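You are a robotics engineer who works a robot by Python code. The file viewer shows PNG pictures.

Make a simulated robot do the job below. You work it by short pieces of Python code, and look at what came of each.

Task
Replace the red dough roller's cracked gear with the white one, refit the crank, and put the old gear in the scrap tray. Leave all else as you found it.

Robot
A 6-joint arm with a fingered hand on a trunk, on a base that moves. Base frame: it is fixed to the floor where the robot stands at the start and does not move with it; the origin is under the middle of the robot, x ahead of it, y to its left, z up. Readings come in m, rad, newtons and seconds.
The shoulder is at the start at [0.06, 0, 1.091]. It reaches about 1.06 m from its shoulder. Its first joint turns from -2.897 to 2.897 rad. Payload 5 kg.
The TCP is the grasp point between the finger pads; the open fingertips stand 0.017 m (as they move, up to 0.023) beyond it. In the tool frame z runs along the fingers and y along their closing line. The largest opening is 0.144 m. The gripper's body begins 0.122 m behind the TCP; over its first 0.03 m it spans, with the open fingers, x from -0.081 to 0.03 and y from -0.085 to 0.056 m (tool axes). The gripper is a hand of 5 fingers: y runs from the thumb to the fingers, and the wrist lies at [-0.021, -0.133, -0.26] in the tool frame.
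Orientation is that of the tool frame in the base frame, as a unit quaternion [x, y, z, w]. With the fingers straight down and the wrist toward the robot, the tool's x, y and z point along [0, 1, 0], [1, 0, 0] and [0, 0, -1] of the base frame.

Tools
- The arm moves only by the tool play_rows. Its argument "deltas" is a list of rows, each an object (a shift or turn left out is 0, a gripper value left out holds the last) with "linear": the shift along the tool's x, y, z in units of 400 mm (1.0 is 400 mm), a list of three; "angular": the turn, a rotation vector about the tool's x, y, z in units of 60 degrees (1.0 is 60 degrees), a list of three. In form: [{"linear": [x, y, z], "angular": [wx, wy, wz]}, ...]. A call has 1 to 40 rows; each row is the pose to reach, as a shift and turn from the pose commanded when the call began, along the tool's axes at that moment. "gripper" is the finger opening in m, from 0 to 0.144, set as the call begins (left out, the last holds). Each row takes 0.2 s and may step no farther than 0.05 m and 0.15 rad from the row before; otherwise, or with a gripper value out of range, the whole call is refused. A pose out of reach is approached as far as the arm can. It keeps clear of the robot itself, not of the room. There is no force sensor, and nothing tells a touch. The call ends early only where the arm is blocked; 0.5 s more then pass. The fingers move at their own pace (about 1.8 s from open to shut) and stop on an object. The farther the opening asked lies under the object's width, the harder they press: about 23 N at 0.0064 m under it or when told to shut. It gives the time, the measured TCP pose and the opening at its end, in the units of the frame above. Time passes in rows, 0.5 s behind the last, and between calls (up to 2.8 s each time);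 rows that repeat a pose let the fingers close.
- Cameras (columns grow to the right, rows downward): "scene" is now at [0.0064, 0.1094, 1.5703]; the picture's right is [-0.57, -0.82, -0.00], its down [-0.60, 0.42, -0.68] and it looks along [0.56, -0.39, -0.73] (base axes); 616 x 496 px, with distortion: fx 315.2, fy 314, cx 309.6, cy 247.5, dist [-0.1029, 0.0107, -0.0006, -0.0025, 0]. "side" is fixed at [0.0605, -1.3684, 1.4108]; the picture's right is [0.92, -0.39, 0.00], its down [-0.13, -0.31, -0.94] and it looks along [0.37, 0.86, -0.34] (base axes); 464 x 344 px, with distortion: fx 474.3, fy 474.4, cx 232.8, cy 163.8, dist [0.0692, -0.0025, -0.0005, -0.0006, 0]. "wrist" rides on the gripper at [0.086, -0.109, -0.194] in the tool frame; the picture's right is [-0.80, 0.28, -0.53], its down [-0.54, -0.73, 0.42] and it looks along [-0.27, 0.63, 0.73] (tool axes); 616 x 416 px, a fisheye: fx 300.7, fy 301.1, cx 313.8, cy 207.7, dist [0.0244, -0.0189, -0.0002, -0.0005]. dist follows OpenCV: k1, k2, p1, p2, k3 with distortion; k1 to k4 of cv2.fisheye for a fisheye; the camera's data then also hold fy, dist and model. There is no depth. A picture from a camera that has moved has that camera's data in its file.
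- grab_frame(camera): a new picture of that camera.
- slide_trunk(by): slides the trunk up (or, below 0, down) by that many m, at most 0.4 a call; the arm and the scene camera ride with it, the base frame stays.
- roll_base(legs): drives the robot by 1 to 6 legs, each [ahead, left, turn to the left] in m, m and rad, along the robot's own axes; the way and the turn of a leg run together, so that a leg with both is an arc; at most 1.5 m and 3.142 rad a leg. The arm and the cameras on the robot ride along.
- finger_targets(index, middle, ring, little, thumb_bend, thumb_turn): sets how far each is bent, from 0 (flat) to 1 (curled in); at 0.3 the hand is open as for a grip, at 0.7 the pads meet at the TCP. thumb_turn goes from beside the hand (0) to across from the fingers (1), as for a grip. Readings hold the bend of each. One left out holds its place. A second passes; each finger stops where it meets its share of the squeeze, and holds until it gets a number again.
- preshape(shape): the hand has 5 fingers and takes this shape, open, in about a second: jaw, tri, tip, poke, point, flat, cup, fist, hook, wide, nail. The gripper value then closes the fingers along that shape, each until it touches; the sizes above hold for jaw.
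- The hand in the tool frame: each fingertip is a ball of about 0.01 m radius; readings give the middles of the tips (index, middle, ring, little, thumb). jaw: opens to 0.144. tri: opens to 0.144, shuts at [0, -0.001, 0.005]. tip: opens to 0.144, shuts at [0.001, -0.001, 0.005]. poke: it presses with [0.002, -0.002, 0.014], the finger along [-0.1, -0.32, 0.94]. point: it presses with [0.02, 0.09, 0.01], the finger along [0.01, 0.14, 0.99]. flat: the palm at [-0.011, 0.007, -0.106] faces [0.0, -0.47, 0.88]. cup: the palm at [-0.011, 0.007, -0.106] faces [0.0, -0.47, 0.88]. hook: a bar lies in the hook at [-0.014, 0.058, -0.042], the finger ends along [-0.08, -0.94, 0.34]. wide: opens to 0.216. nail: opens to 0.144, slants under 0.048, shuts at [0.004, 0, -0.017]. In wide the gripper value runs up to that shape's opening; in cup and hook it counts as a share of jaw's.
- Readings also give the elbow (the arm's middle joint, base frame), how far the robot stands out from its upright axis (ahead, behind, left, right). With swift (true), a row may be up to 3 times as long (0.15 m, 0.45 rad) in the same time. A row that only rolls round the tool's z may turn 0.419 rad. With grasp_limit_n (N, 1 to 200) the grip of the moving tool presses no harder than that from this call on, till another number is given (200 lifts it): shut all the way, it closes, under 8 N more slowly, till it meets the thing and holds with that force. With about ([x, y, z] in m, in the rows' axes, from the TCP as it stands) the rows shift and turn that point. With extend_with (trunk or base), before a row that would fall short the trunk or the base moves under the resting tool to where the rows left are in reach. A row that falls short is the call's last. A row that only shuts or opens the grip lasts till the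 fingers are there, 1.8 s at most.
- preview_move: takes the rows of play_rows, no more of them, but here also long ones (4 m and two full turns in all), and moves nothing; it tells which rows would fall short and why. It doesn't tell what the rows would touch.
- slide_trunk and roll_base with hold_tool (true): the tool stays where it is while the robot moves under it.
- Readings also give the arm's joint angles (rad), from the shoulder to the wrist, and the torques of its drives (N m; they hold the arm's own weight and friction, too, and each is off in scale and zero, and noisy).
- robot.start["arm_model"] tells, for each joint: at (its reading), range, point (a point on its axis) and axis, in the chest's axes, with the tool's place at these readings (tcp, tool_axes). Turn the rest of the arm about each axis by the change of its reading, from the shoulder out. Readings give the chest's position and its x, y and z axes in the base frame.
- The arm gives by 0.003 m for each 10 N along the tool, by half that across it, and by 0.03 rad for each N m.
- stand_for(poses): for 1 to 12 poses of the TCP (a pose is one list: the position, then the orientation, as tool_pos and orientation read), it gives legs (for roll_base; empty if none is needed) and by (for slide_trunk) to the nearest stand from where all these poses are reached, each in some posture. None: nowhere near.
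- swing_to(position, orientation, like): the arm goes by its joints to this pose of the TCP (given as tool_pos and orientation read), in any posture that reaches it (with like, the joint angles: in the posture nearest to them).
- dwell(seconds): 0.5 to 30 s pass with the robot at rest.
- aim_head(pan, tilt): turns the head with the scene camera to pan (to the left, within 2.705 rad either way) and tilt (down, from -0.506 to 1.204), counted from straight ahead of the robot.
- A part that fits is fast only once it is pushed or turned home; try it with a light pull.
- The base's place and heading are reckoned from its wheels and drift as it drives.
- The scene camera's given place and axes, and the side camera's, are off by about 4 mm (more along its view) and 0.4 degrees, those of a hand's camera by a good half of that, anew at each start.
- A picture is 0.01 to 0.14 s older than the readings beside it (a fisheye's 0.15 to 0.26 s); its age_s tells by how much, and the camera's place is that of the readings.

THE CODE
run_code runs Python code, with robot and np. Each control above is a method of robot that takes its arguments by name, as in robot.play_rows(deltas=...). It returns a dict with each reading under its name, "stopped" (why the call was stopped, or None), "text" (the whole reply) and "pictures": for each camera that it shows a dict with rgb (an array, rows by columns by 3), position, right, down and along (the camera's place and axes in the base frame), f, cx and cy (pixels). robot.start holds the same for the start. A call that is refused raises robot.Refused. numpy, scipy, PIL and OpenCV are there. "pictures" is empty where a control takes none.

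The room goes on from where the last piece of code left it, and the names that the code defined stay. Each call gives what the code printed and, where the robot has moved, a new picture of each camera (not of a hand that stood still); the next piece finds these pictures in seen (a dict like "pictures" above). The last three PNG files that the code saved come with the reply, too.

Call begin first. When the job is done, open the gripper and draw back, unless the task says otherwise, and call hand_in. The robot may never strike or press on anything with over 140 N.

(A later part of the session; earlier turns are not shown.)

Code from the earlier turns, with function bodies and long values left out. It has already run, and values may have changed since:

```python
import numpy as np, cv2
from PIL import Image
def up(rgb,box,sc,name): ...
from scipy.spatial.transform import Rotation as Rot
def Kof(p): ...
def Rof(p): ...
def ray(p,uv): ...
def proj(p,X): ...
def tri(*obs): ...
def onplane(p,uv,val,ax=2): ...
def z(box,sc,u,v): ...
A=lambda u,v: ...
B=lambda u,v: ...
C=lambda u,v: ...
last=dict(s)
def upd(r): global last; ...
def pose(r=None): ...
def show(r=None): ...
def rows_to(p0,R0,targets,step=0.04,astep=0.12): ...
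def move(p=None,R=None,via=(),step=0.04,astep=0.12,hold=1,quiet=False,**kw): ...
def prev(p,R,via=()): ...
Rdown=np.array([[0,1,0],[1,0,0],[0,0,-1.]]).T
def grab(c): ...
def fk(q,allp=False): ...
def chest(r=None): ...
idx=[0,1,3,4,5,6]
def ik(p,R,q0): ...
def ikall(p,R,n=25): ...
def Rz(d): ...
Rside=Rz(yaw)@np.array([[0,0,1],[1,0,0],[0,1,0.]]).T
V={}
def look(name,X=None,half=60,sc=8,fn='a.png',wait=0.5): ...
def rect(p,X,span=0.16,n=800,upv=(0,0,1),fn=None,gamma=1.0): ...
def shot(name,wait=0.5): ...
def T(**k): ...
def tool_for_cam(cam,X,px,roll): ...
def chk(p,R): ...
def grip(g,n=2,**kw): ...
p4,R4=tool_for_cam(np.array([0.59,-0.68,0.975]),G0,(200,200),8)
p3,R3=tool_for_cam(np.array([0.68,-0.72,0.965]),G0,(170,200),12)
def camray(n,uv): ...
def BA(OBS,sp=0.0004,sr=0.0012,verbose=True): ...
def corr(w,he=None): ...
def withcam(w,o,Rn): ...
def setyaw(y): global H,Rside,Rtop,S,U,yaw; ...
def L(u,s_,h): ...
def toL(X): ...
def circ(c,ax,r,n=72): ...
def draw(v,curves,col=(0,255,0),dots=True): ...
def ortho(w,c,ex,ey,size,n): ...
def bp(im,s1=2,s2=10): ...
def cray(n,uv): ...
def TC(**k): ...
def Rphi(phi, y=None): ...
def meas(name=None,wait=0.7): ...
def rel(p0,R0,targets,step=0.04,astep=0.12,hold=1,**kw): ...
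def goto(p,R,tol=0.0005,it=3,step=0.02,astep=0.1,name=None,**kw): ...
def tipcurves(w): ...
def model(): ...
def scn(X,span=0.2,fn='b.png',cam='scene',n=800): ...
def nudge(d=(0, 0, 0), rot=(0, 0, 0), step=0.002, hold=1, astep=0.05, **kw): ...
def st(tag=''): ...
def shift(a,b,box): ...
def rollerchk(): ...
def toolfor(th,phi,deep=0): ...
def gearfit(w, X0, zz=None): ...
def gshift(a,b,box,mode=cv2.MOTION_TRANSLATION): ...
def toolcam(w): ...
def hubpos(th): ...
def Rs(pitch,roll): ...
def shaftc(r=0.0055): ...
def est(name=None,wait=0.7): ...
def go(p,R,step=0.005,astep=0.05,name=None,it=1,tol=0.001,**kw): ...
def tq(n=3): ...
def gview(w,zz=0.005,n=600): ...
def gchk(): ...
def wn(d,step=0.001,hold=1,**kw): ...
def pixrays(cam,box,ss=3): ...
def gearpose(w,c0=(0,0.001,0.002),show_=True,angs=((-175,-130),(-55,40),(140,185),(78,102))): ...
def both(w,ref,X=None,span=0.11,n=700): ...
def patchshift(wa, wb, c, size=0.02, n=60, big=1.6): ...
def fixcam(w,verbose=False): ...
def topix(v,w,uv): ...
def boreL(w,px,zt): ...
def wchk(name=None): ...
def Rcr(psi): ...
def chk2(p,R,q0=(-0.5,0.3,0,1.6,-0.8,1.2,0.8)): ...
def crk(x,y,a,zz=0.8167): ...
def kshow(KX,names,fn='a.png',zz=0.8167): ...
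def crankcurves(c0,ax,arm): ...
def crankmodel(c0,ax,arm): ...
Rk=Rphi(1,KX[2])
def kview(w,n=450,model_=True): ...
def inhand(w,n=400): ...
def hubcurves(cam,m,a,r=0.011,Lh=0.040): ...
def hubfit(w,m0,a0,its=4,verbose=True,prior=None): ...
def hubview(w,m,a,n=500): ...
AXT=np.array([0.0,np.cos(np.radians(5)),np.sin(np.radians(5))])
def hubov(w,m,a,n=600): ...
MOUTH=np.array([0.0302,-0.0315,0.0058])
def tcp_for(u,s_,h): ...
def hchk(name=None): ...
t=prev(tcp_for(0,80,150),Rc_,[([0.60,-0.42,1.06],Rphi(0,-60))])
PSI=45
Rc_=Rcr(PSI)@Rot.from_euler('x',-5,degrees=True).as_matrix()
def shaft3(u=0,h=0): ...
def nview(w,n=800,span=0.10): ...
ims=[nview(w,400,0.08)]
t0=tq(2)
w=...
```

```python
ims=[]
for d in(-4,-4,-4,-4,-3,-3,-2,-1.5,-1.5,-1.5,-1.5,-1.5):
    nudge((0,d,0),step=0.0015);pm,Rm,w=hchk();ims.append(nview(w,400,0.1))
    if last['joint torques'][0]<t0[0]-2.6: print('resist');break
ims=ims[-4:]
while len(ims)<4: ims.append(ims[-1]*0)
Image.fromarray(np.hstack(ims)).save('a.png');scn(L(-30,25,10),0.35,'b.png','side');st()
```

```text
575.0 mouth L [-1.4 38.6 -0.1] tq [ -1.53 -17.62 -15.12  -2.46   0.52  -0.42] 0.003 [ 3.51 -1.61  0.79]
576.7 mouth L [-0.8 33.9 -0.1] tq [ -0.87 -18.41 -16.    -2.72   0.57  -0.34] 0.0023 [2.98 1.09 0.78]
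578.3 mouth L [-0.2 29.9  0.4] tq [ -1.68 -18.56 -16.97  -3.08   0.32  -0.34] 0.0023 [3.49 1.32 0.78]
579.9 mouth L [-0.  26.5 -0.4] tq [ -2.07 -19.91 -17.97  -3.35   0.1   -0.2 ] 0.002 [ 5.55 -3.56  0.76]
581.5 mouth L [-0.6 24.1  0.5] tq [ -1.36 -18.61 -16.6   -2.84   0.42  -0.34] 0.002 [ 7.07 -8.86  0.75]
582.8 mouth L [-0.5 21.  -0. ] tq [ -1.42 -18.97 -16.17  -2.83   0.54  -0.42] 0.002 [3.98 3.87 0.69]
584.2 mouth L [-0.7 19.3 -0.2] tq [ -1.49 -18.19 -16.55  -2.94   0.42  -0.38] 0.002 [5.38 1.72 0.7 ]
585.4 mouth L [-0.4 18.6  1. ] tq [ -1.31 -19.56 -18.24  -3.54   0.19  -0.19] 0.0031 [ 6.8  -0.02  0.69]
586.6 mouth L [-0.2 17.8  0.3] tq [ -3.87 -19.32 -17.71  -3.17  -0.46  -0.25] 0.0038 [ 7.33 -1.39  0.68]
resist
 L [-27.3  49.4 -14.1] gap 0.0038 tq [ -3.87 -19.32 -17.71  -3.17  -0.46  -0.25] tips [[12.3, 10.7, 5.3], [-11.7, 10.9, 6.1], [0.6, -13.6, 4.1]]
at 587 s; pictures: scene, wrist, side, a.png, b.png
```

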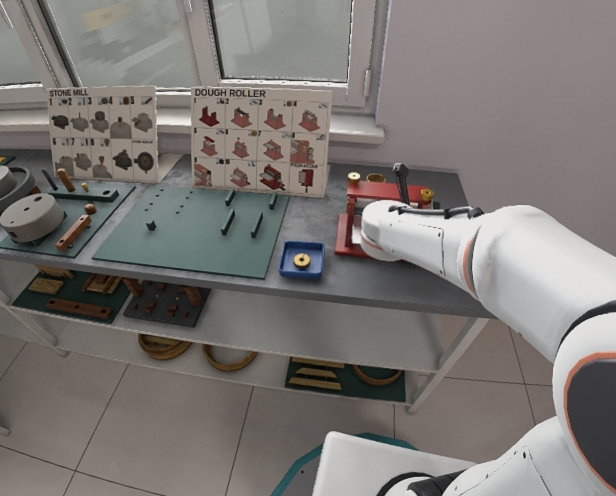

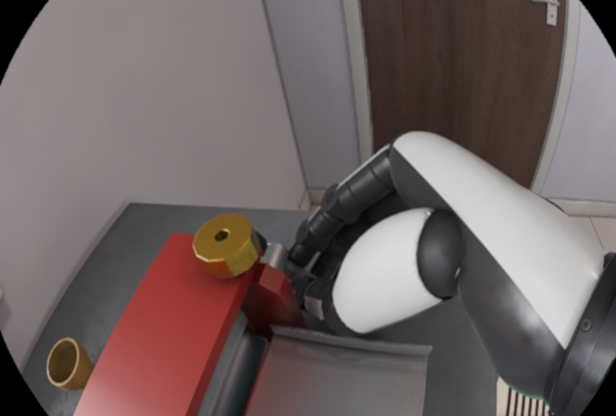

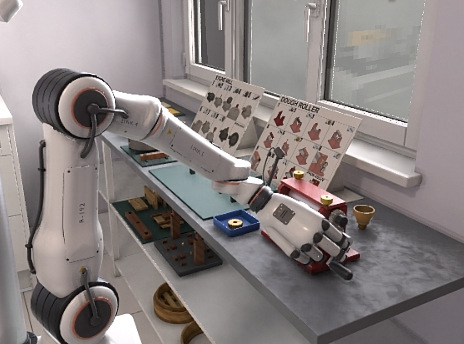

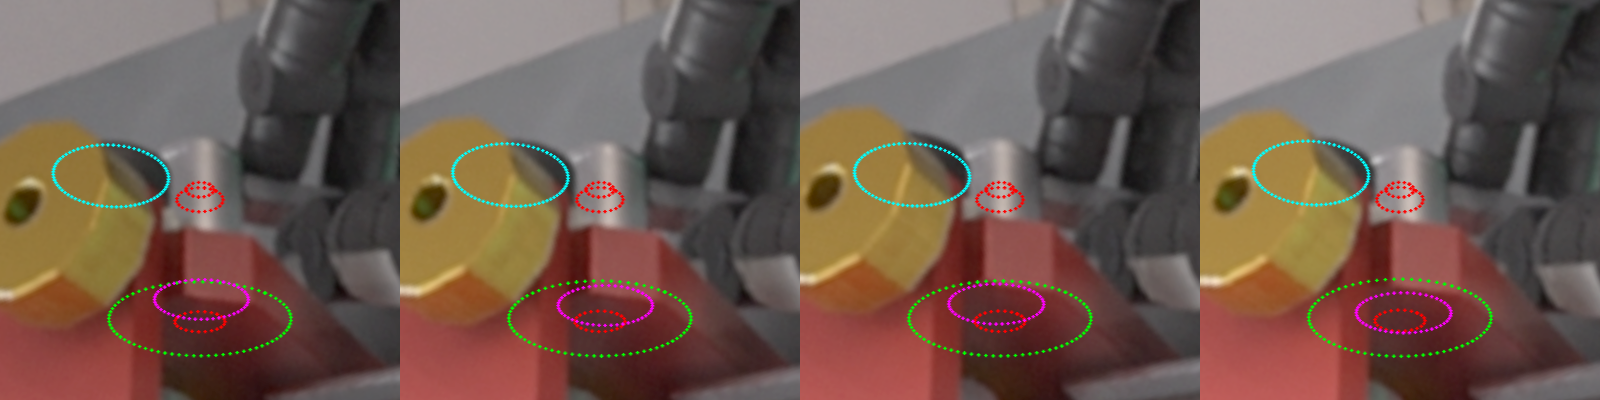

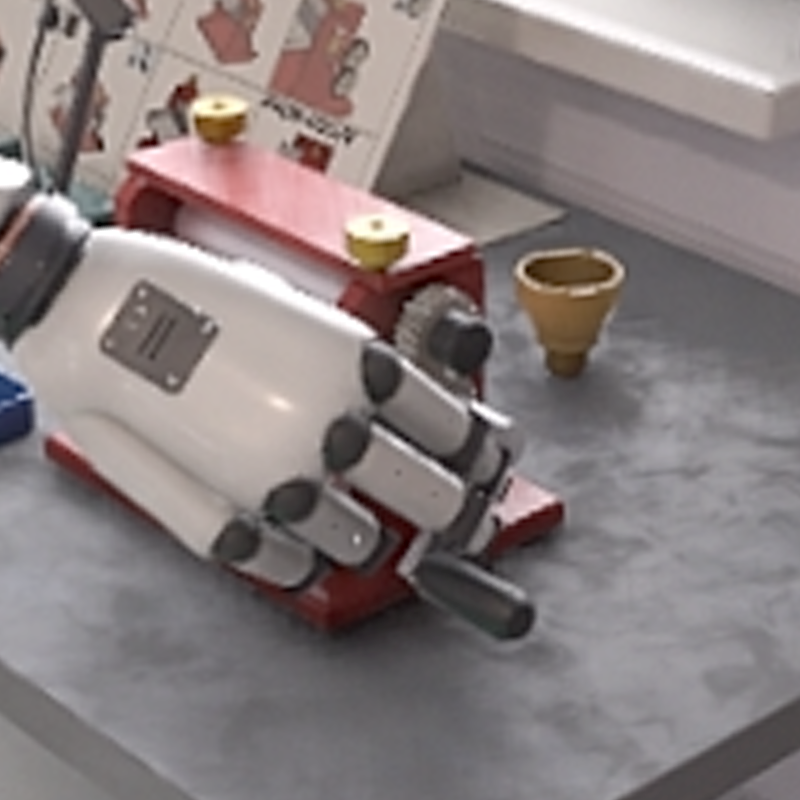

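```python
nudge((0,1.2,0),step=0.001);print(tq(1))
grip(0.013,4,grasp_limit_n=200);st('open');upd(robot.dwell(seconds=1.5))
sdA=scn(L(-10,45,-10),0.25,'b.png','side')
pm,Rm,w=est();zt=Rcr(45)[:,2]
rel(pm,Rm,[(pm-zt*0.03,Rm),(pm-zt*0.05+S*0.05+H*0.03,Rm)],0.005);st()
pm,Rm,w=est('o1')
Image.fromarray(draw(rect(corr(w),L(0,45,-15),0.16,800,gamma=0.7),model()+crankcurves(L(0,15.6,0),S,-H))).save('a.png')
scn(L(-10,45,-10),0.25,'c.png','side');
```

```text
[ -1.99 -18.89 -16.68  -2.9   -0.06  -0.31]
open L [-27.9  48.2 -14. ] gap 0.012 tq [ -3.26 -15.87 -15.17  -2.38  -0.03  -0.55] tips [[12.0, 15.0, 6.1], [-11.4, 15.1, 6.4], [-0.8, -20.2, 4.0]]
 L [-64.1  97.2  50.2] gap 0.0121 tq [ -1.64 -13.43 -17.2   -2.79  -0.09  -0.4 ] tips [[12.2, 16.4, 6.1], [-11.7, 15.7, 6.3], [-0.9, -18.3, 4.2]]
at 597 s; pictures: scene, wrist, side, b.png, a.png, c.png
```

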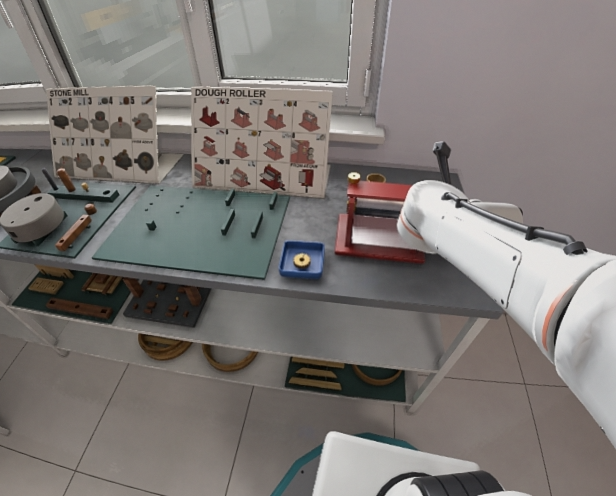

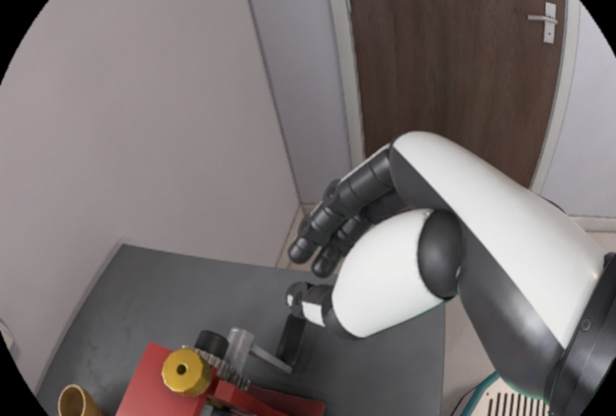

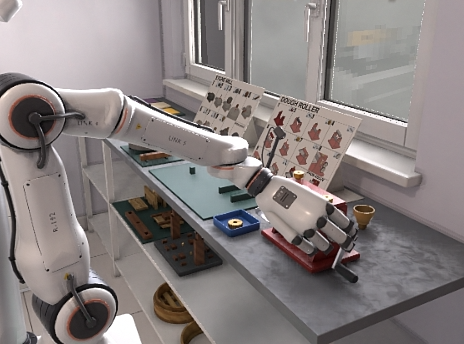

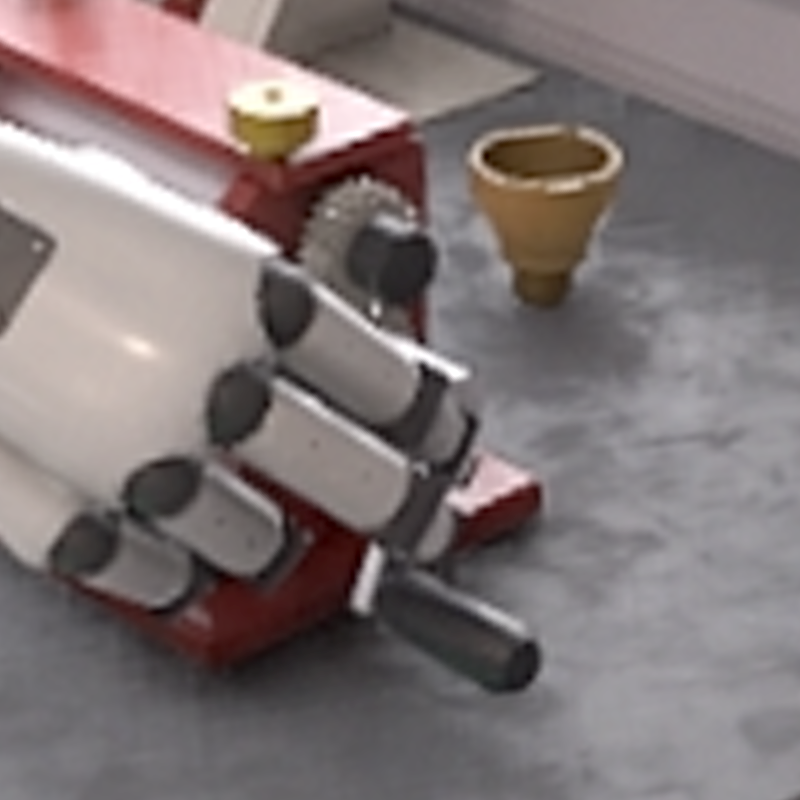

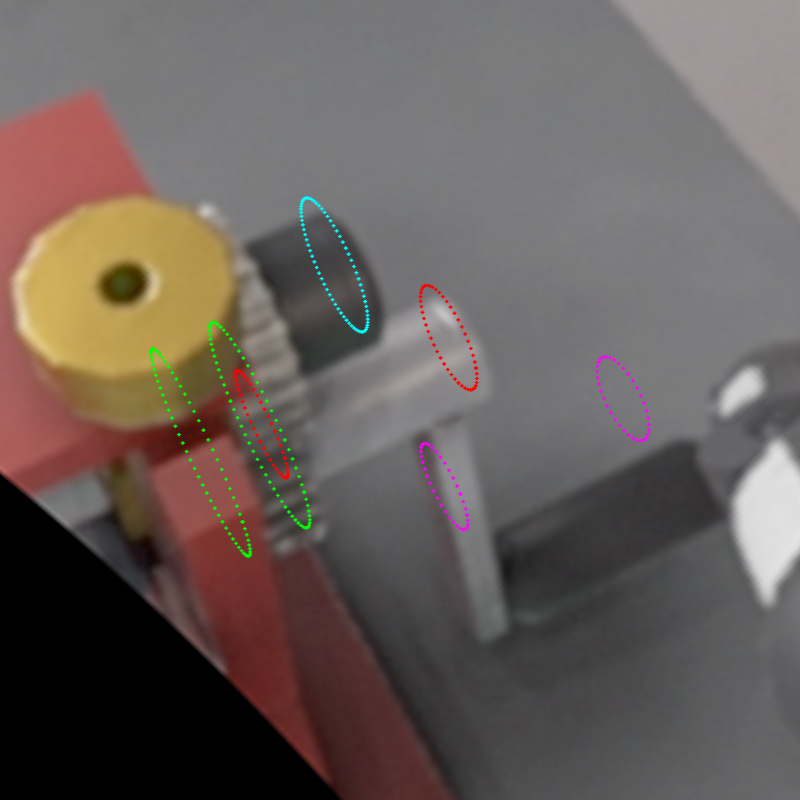

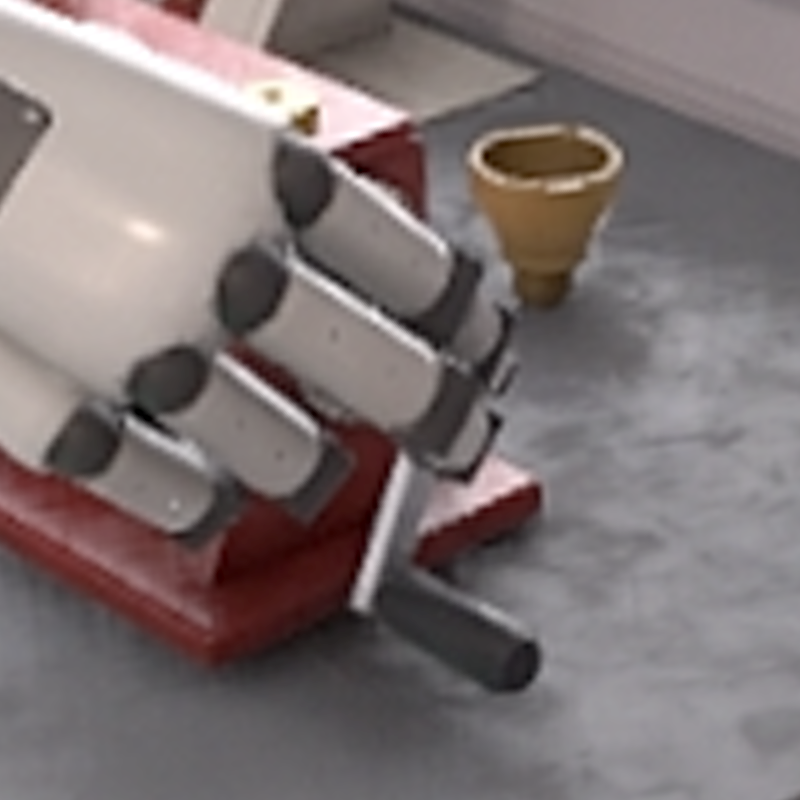

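```python
st()
print(list(V.keys()))
r=robot.dwell(seconds=0.5)
print(r['text'])
```

```text
 L [-64.   97.1  50.2] gap 0.0121 tq [ -1.09 -13.38 -17.22  -2.73  -0.15  -0.3 ] tips [[12.2, 16.4, 6.1], [-11.7, 15.7, 6.3], [-0.9, -18.3, 4.2]]
['g1', 'g2', 'g3', 'g4', 'g5', 'tri0.044', 'tip0.044', 'nail0.044', 'g6', 'g7', 'g8', 'g9', '_', 'c0', 'c1', 'c2', 'c3', 'cp0', 'cp1', 'cp2', 'cp3', 'm1', 'm2', 'm3', 'm4', 'm5', 'k1', 's1', 's2', 's3', 'sp0', 'sp1', 'sp2', 'sp3', 'sq0', 'sq1', 'sq2', 'sq3', 'sr0', 'sr1', 'sr2', 'sr3', 't1', 't2', 't3', 'w1', 'w2', 'w3', 'w4', 'w5', 'w6', 'w7', 'x0', 'x1', 'y0', 'z0', 'z1', 'i0', 'j0', 'j1', 'q0', 'q1', 'q2', 'r0', 'r1', 'r2', 'r3', 'r40', 'r41', 'r42', 'n0', 'n1', 'o1']
clock: 597.5
tool_pos: [0.6204, -0.634, 0.9338]
orientation: [0.923, 0.031, 0.382, 0.022]
finger_gap: 0.0121
shape: tri
bend: [0.66, 0.66, 0.95, 0.96, 0.66, 1.0]
fingertips: [[0.0122, 0.0164, 0.0061], [-0.0117, 0.0157, 0.0063], [-0.0353, -0.0091, -0.0793], [-0.051, -0.0114, -0.0881], [-0.0009, -0.0183, 0.0042]]
joint angles: [-0.279, -0.227, 0.0, 2.271, -1.501, 1.091, 2.463]
joint torques: [-1.12, -13.6, 0.73, -17.22, -2.72, -0.01, -0.34]
elbow: [0.0479, -0.605, 1.2462]
trunk travel left (down, up): [-0.302, 0.288]
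robot x, y, heading: [0.0301, -0.5936, -0.005]
stands out: [0.625, 0.319, 0.319, 0.319]
chest position: [0.0266, -0.5936, 0.8928]
chest axes: [[1.0, -0.0031, -0.0004], [0.0031, 1.0, -0.0005], [0.0004, 0.0005, 1.0]]
head pan, tilt: [0.248, 0.798]
at 598 s; pictures: scene, wrist, side
```

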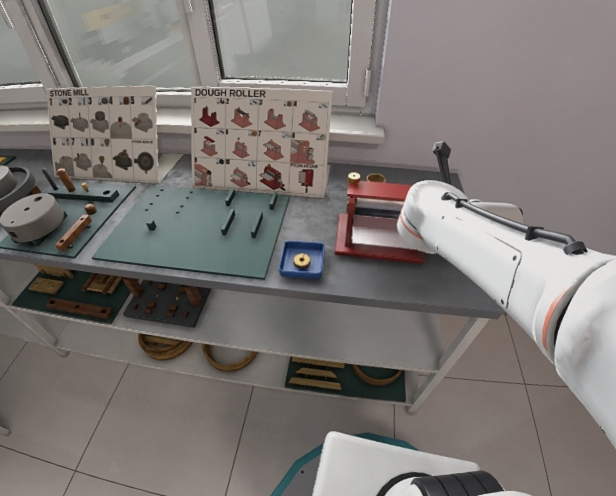

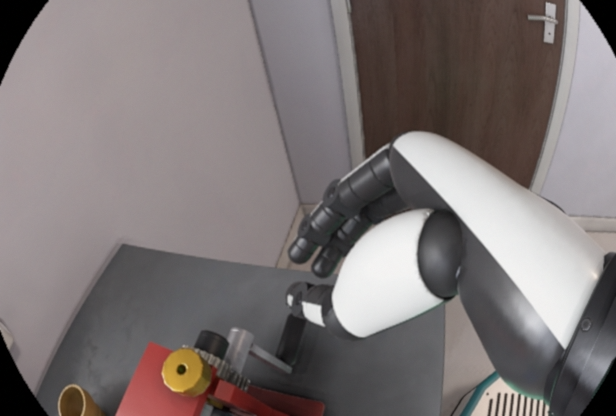

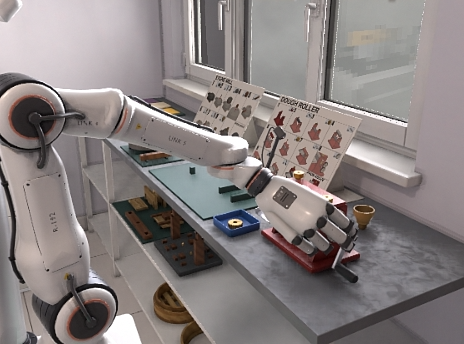

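```python
print(Rside, Rdown, U,S,H)
p,R=pose()
prev(L(0,130,150),Rphi(0),via=[(L(-64,110,150),R)])
for k in ['g5','g6','g7','c0','sp0','sq0','sr0','s3']:
    w=V[k];print(k,toL(w['position']).round(0), toL(w['tool'][0]).round(1) if w.get('tool') is not None else None)
print(toL(p3),R3,toL(p4),R4)
```

```text
[[ 0.      0.9943 -0.1063]
 [ 0.      0.1063  0.9943]
 [ 1.      0.      0.    ]] [[ 0.  1.  0.]
 [ 1.  0.  0.]
 [ 0.  0. -1.]] [0.9943 0.1063 0.    ] [ 0.1063 -0.9943  0.    ] [0. 0. 1.]
every row is in reach
fingertips at the last pose, as now bent (base frame): [[0.703, -0.647, 1.028], [0.705, -0.671, 1.028], [0.682, -0.697, 1.113], [0.681, -0.713, 1.122], [0.67, -0.663, 1.03]]
g5 [-113.   63.  210.] [ -2.  149.8  17.2]
g6 [-110.   83.  238.] [ -2.2 169.9  46.1]
g7 [-98. 141.  91.] [101.   58.   -8.6]
c0 [-142.   -9.  174.] [-1.5 77.7  3.9]
sp0 [-116.  210.   88.] [ 0.9 22.   1.5]
sq0 [-115.  213.   89.] [-1.1 26.   1.2]
sr0 [-115.  245.   89.] [-0.1 55.9  1. ]
s3 [-114.  207.   88.] [ 0.6 19.1  1.2]
[114.0837   0.9937  12.5363] [[-0.9844 -0.0696  0.1614]
 [ 0.0448  0.7885  0.6135]
 [-0.17    0.6111 -0.7731]] [99.6101 55.1768 -7.6995] [[-0.832   0.3977  0.3868]
 [ 0.5292  0.778   0.3387]
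 [-0.1662  0.4865 -0.8577]]
at 598 s; pictures: scene, wrist, side
```

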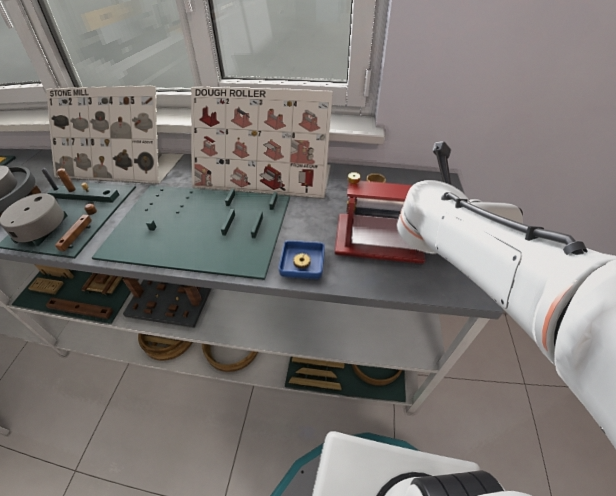

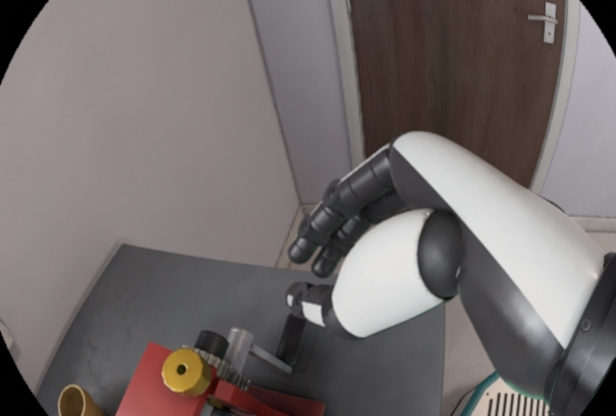

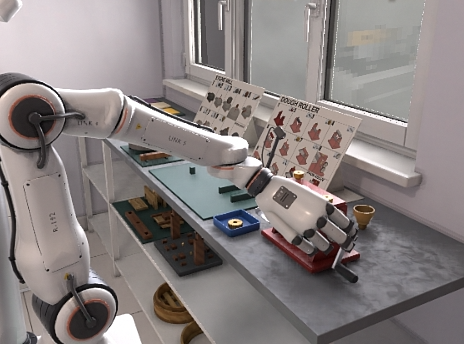

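```python
p,R=pose()
move(L(-64,110,150),R,step=0.02,quiet=True)
move(L(0,140,150),Rphi(0),step=0.02,astep=0.08,quiet=True)
st()
print(last['joint angles'])
for k in ['g5','g6']:
    print(k,np.degrees(Rot.from_matrix(V[k]['tool'][1]@Rphi(0).T).as_rotvec()).round(1))
pg,Rg=V['g6']['tool']
prev(pg,Rg)
```

```text
L [  2.8 141.8 150.5] gap 0.0121 tq [ -1.26 -24.67 -18.21   0.88  -1.33  -0.14] tips [[12.2, 16.4, 6.1], [-11.7, 15.7, 6.3], [-0.9, -18.3, 4.2]]
[0.237, 0.108, 0.0, 1.426, -0.07, 1.175, -0.742]
g5 [ 0.  -0.2  0.7]
g6 [-0.1 -0.1  0.2]
every row is in reach
fingertips at the last pose, as now bent (base frame): [[0.703, -0.687, 0.924], [0.706, -0.71, 0.924], [0.682, -0.736, 1.009], [0.682, -0.752, 1.018], [0.671, -0.702, 0.926]]
at 604 s; pictures: scene, wrist, side
```

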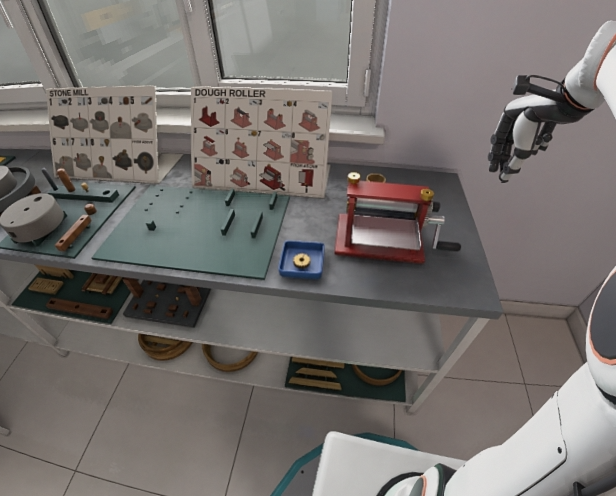

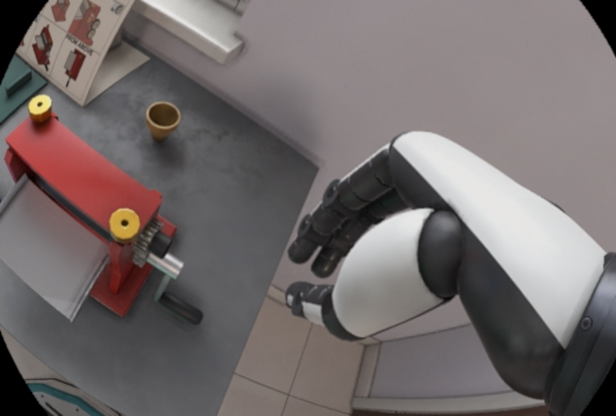

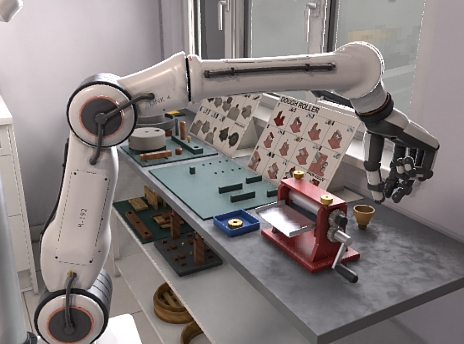

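```python
pg,Rg=V['g5']['tool']
move(L(-2,160,60),Rg,step=0.02,quiet=True)
pm,Rm,w=go(pg,Rg,name='f1',step=0.01)
def cmp(wa,wb,X=L(0,35,0),span=0.12,fn='a.png',cur=None):
    cur=cur or (model()+[(circ(L(0,15.6,0),S,0.011,48),(255,0,0)),(circ(L(0,55.6,0),S,0.011,48),(255,0,0))])
    ims=[]
    for w_ in (wa,wb):
        try: c,d=fixcam(w_)
        except Exception as e: c,d=corr(w_),None
        print(d)
        v=rect(corr(w_),X,span,700,upv=U,gamma=0.8)
        ims.append(np.vstack([v['rgb'],draw(v,cur)]))
    Image.fromarray(np.hstack(ims)).save(fn)
cmp(V['g5'],V['f1'])
```

```text
go L [ -2.4 149.   16.5] err [-0.4 -0.9 -0.7] deg [ 0.3  -0.27  0.46] gap 0.0121 tq [ -1.08 -23.99 -18.94   0.84  -1.13  -0.13]
[-0.32 -0.24]
[-2.17  2.91]
at 609 s; pictures: scene, wrist, side, a.png
```

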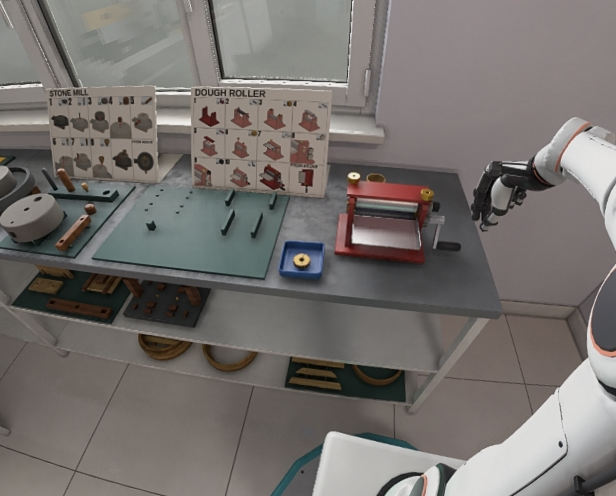

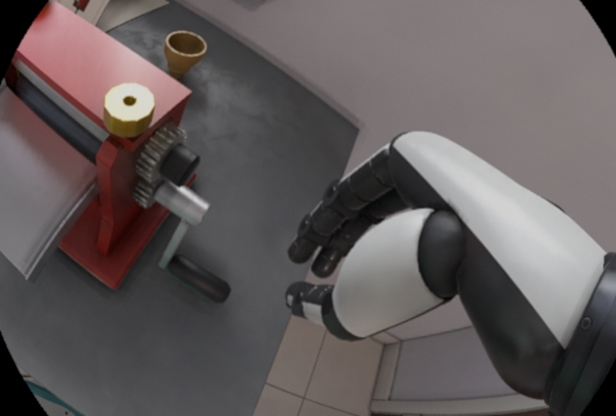

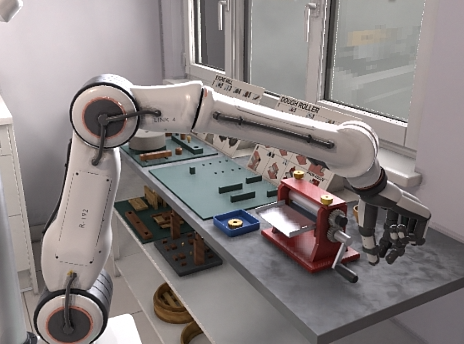

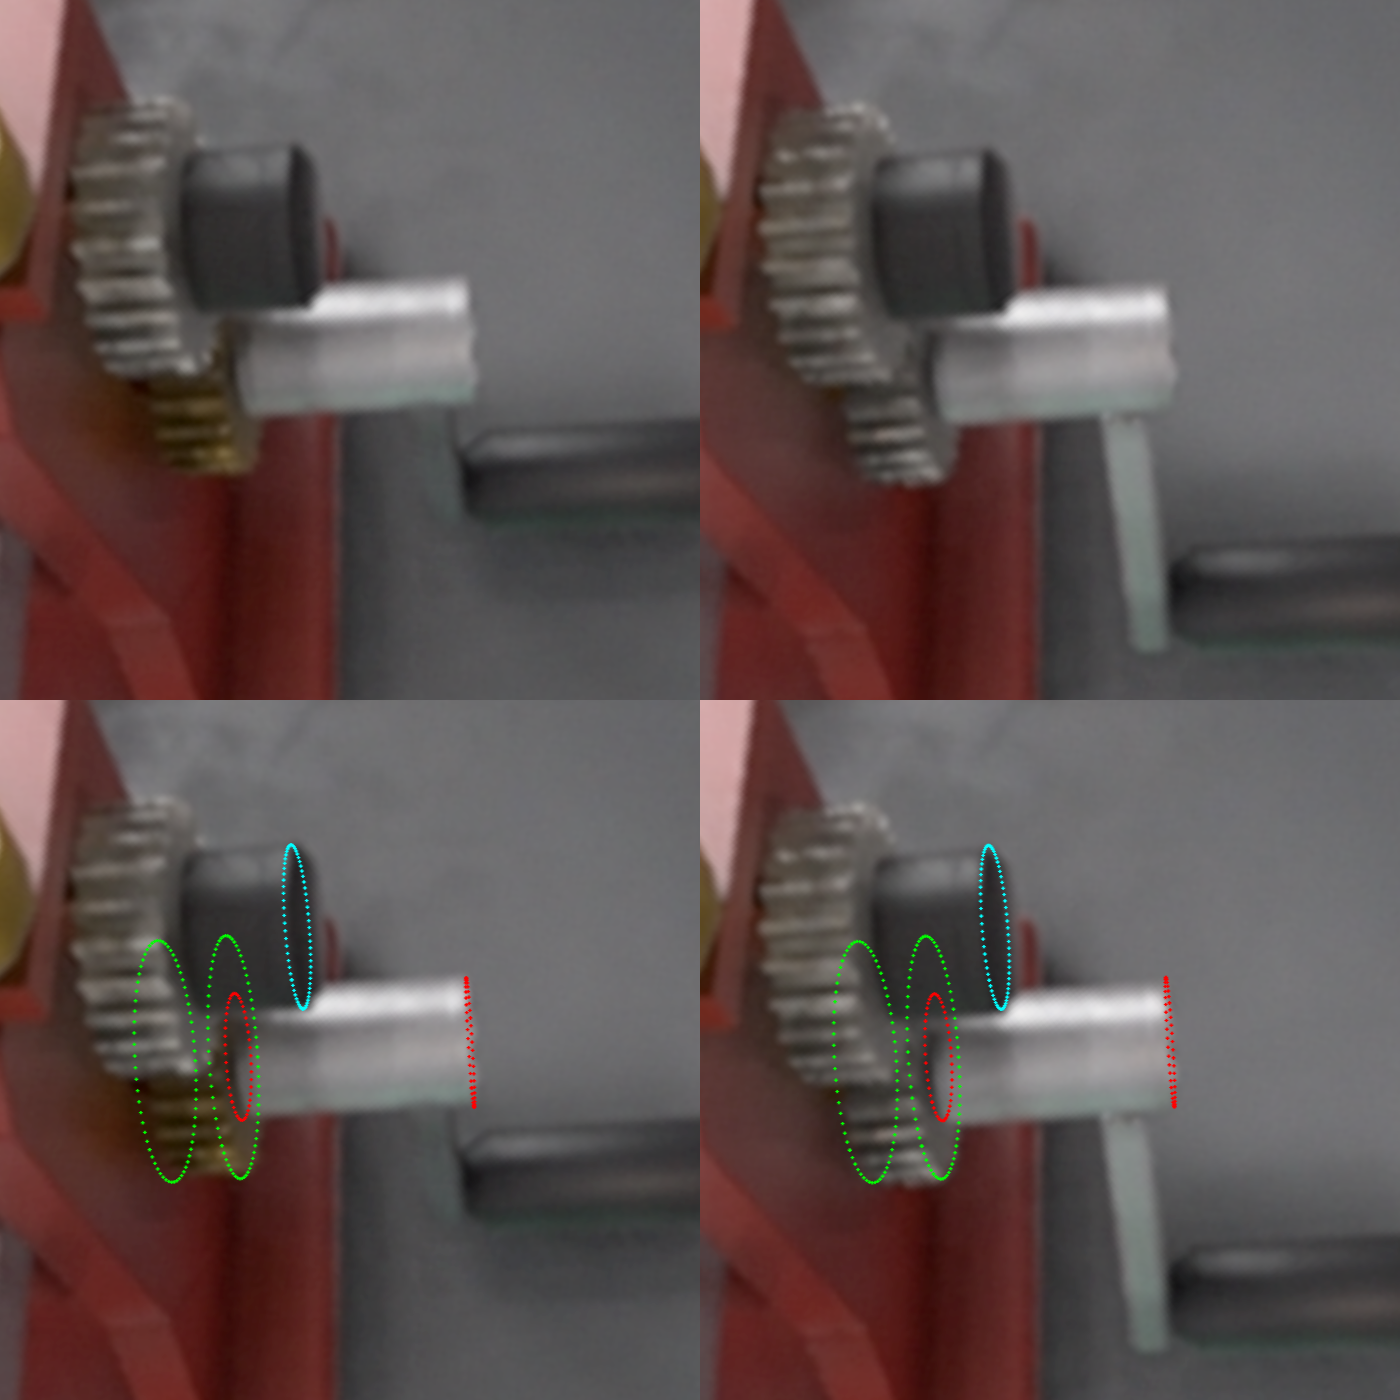

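```python
move(L(0,160,120),Rphi(0),step=0.02,quiet=True)
upd(robot.preshape(shape='poke'))
print(last['fingertips'],last['finger_gap'])
Rp=Rs(22,5)
print(np.array([U,S,H])@Rp)
prev(L(0,140,70),Rp)
tip=np.array(last['fingertips'][0])
prev(L(0,60,0)-Rp@tip,Rp,via=[(L(0,140,70),Rp)])
```

```text
[[0.004, 0.0032, 0.0048], [-0.0131, -0.0049, -0.0599], [-0.0348, -0.0108, -0.071], [-0.0537, -0.0122, -0.0801], [0.0133, -0.0007, -0.0563]] 0.0
[[-0.0872  0.9962  0.    ]
 [-0.3732 -0.0326 -0.9272]
 [ 0.9237  0.0808 -0.3746]]
every row is in reach
fingertips at the last pose, as now bent (base frame): [[0.692, -0.664, 0.955], [0.691, -0.731, 0.964], [0.69, -0.751, 0.947], [0.692, -0.765, 0.933], [0.692, -0.717, 0.987]]
every row is in reach
fingertips at the last pose, as now bent (base frame): [[0.681, -0.591, 0.883], [0.681, -0.658, 0.892], [0.68, -0.677, 0.875], [0.682, -0.692, 0.861], [0.682, -0.644, 0.915]]
at 612 s; pictures: scene, wrist, side
```

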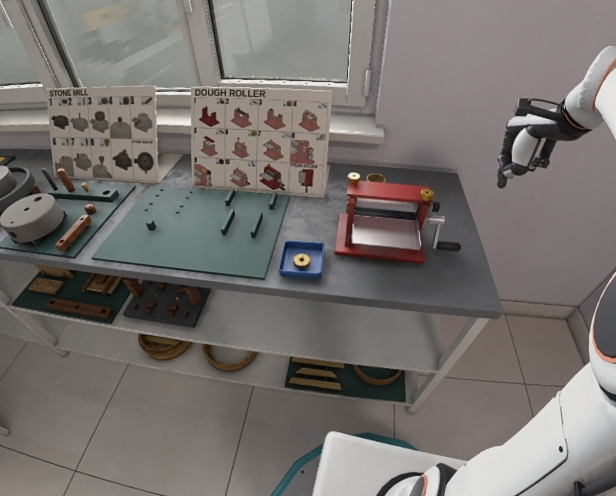

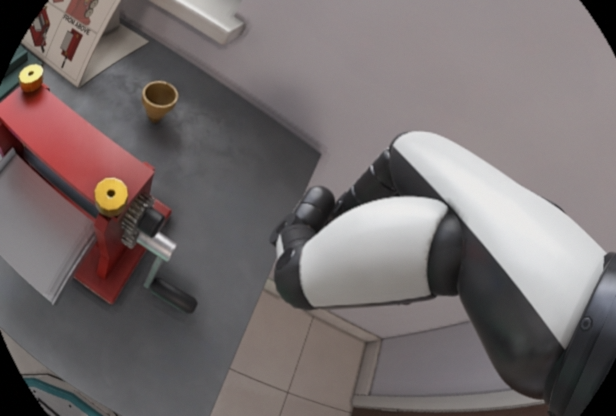

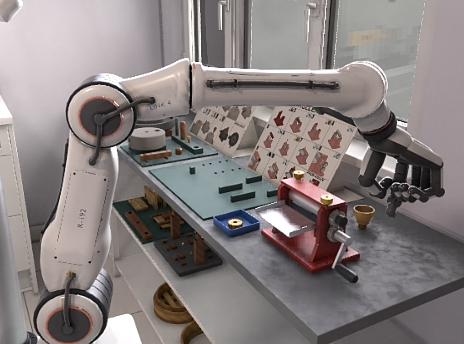

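```python
move(L(0,150,90),Rp,step=0.02,astep=0.08,quiet=True)
move(L(0,100,10)-Rp@tip,Rp,step=0.012,quiet=True)
pm,Rm,w=go(L(0,85,0)-Rp@tip,Rp,name='f2',it=2)
print('tip',toL(pm+Rm@np.array(last['fingertips'][0])).round(1),tq())
cur=model()+[(circ(L(0,55.6,0),S,0.011,48),(255,0,0))]+tipcurves(w)[:1]
v=rect(corr(w),L(0,60,0),0.16,700,gamma=0.8)
v2=scn(L(0,60,0),0.25,fn=None,n=700)
v3=scn(L(0,60,0),0.25,fn=None,cam='side',n=700)
Image.fromarray(np.hstack([draw(v,cur),v2['rgb'],v3['rgb']])).save('a.png')
```

```text
go L [-1.9 90.6 -1. ] err [ 0.9 -0.5  1.1] deg [-0.31  0.11 -0.18] gap 0.0 tq [ -1.44 -30.84 -14.66   2.56   2.56  -0.48]
tip [-3.  85.4  0.7] [ -1.48 -30.62 -14.36   2.65   2.5   -0.5 ]
at 623 s; pictures: scene, wrist, side
```

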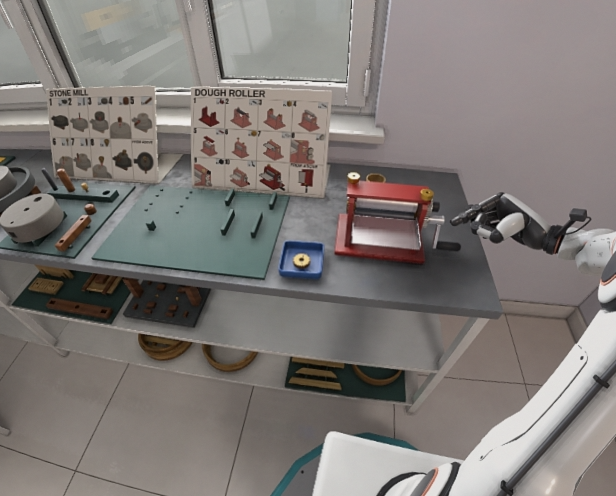

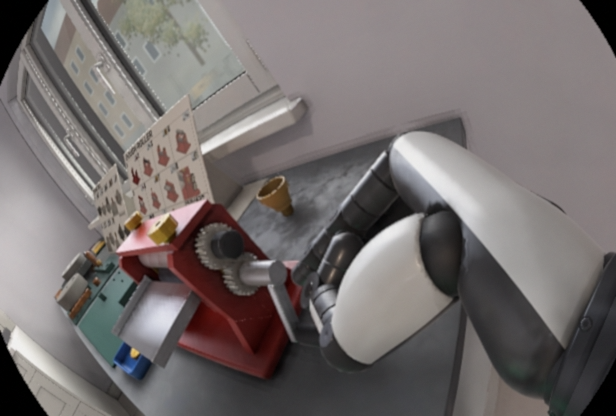

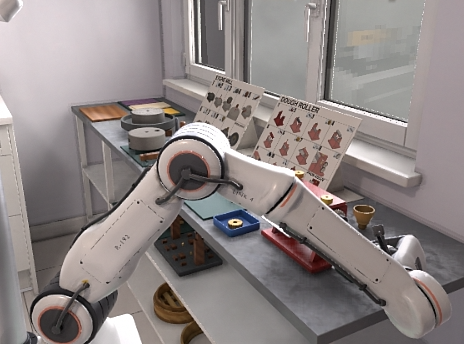

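```python
print(last['fingertips'],last['shape'],last['bend'])
Image.fromarray(np.hstack([draw(v,cur),v2['rgb']])).save('b.png')
```

```text
[[0.0036, -0.0008, 0.0041], [-0.0128, -0.0046, -0.0658], [-0.0348, -0.0101, -0.0786], [-0.0529, -0.0126, -0.0876], [0.0084, -0.0051, -0.058]] poke [0.71, 0.93, 0.95, 0.96, 1.0, 1.0]
at 623 s; pictures: b.png
```

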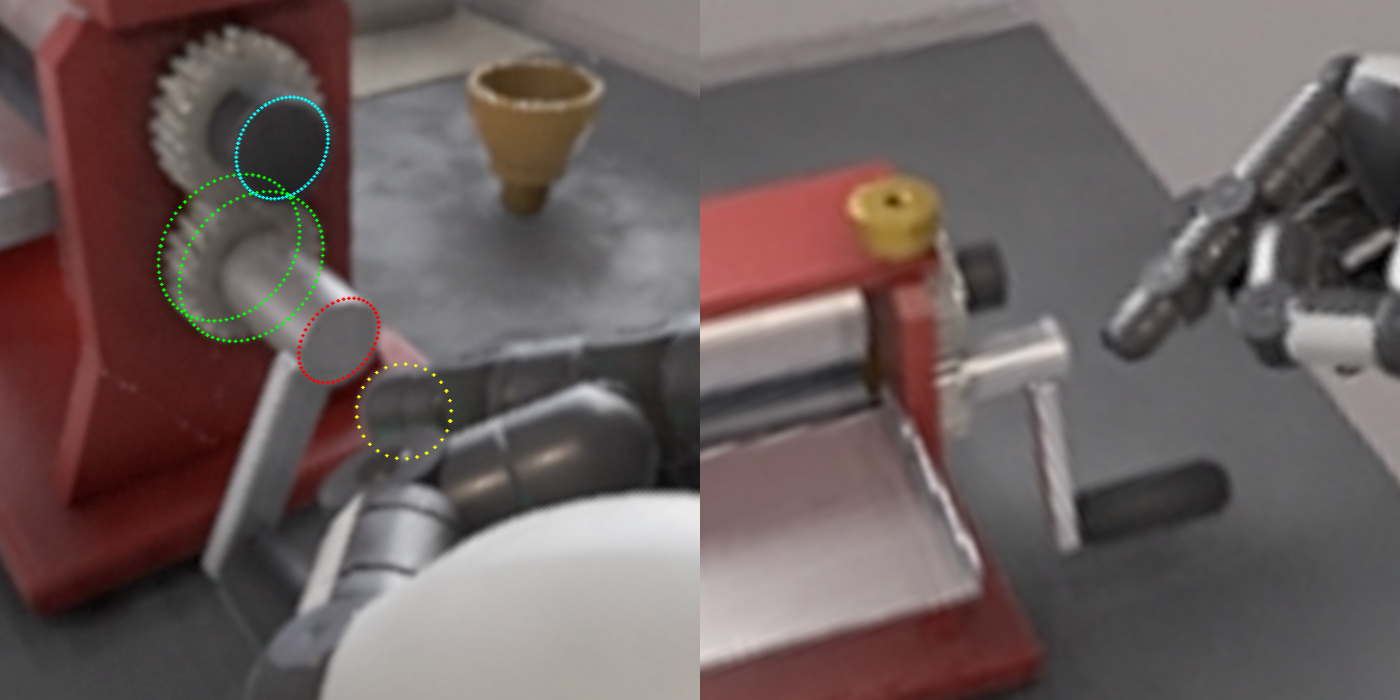

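```python
tip=np.array(last['fingertips'][0])
pm,Rm,w=go(L(0,70,0)-Rp@tip,Rp,name='f3',step=0.003)
print('tip',toL(pm+Rm@tip).round(1),tq())
def tipL():
    p,R=pose();return toL(p+R@np.array(last['fingertips'][0])).round(1)
for i in range(6):
    nudge((0,-1.5,0),step=0.001)
    t=tq(2);print(i,tipL(),t,last['fingertips'][0])
    if t[0]<-5.5: break
pm,Rm,w=est('f4')
cur=model()+[(circ(L(0,55.6,0),S,0.011,48),(255,0,0))]+tipcurves(w)[:1]
v=rect(corr(w),L(0,50,0),0.14,700,gamma=0.8)
v2=scn(L(0,50,0),0.2,fn=None,n=700)
Image.fromarray(np.hstack([draw(v,cur),v2['rgb']])).save('b.png')
```

```text
go L [ 1.1 74.6 -1.5] err [ 0.  -0.5  0.3] deg [ 0.17 -0.05 -0.21] gap 0.0 tq [ -1.32 -30.41 -14.31   2.63   2.65  -0.49]
tip [ 0.  69.5  0.3] [ -1.27 -30.39 -14.57   2.64   2.54  -0.41]
0 [ 1.7 69.4 -0.1] [ -3.07 -29.9  -14.38   2.58   3.01  -0.36] [0.003, 0.0001, 0.0039]
1 [ 3.2 67.7  0. ] [ -4.36 -30.2  -14.1    2.49   3.14  -0.35] [0.0029, 0.0016, 0.0048]
2 [ 4.1 67.5  0.7] [ -5.9  -29.76 -12.78   1.84   3.16  -0.41] [0.0034, 0.0027, 0.0046]
at 634 s; pictures: scene, wrist, side, b.png
```

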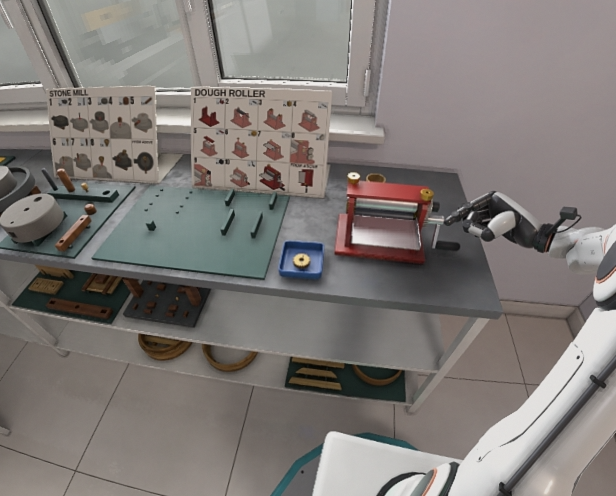

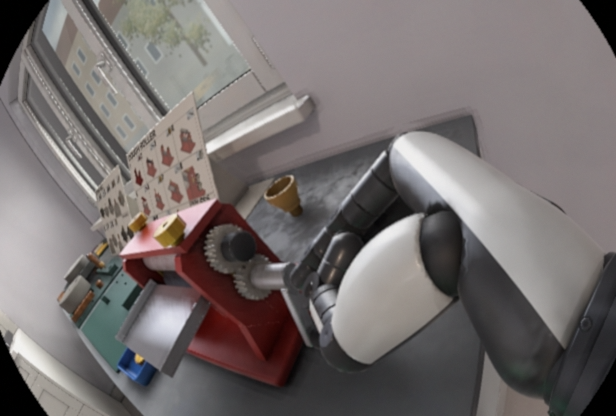

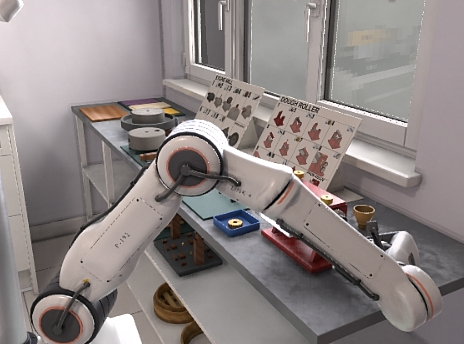

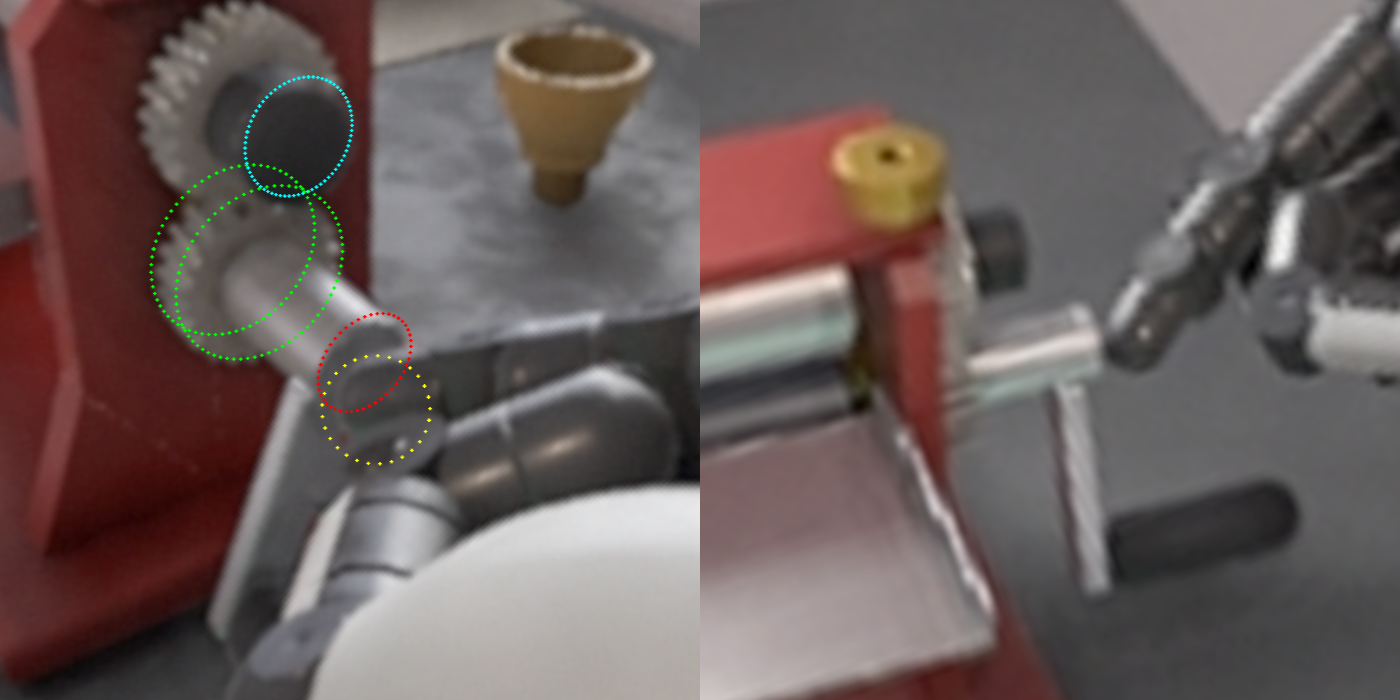

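```python
nudge((-0.5,-1.5,0),step=0.001)
t=tq(2);print(tipL(),t,last['fingertips'][0])
pm,Rm,w=est('f5')
nudge((0,20,0),step=0.004)
pm,Rm,w=go(V['f2']['toolm'][0],V['f2']['toolm'][1],name='f6')
rollerchk()
ims=[]
for k in ['f2','f6']:
    v=rect(corr(V[k]),L(0,35,10),0.12,700,gamma=0.8);ims.append(v['rgb'])
Image.fromarray(np.hstack(ims)).save('b.png')
```

```text
[-9.2 69.1  2.2] [ -4.67 -29.4  -13.18   2.1    2.87  -0.49] [0.0053, -0.0087, -0.0006]
go L [-2.9 91.1 -2.2] err [-1.   0.5 -1.1] deg [-0.27 -0.12 -0.13] gap 0.0 tq [ -1.74 -30.37 -14.53   2.74   2.59  -0.44]
   roller shift px scene [-0.16  0.09  0.98] side [-0.82  1.15  0.75]
at 640 s; pictures: scene, wrist, side, b.png
```

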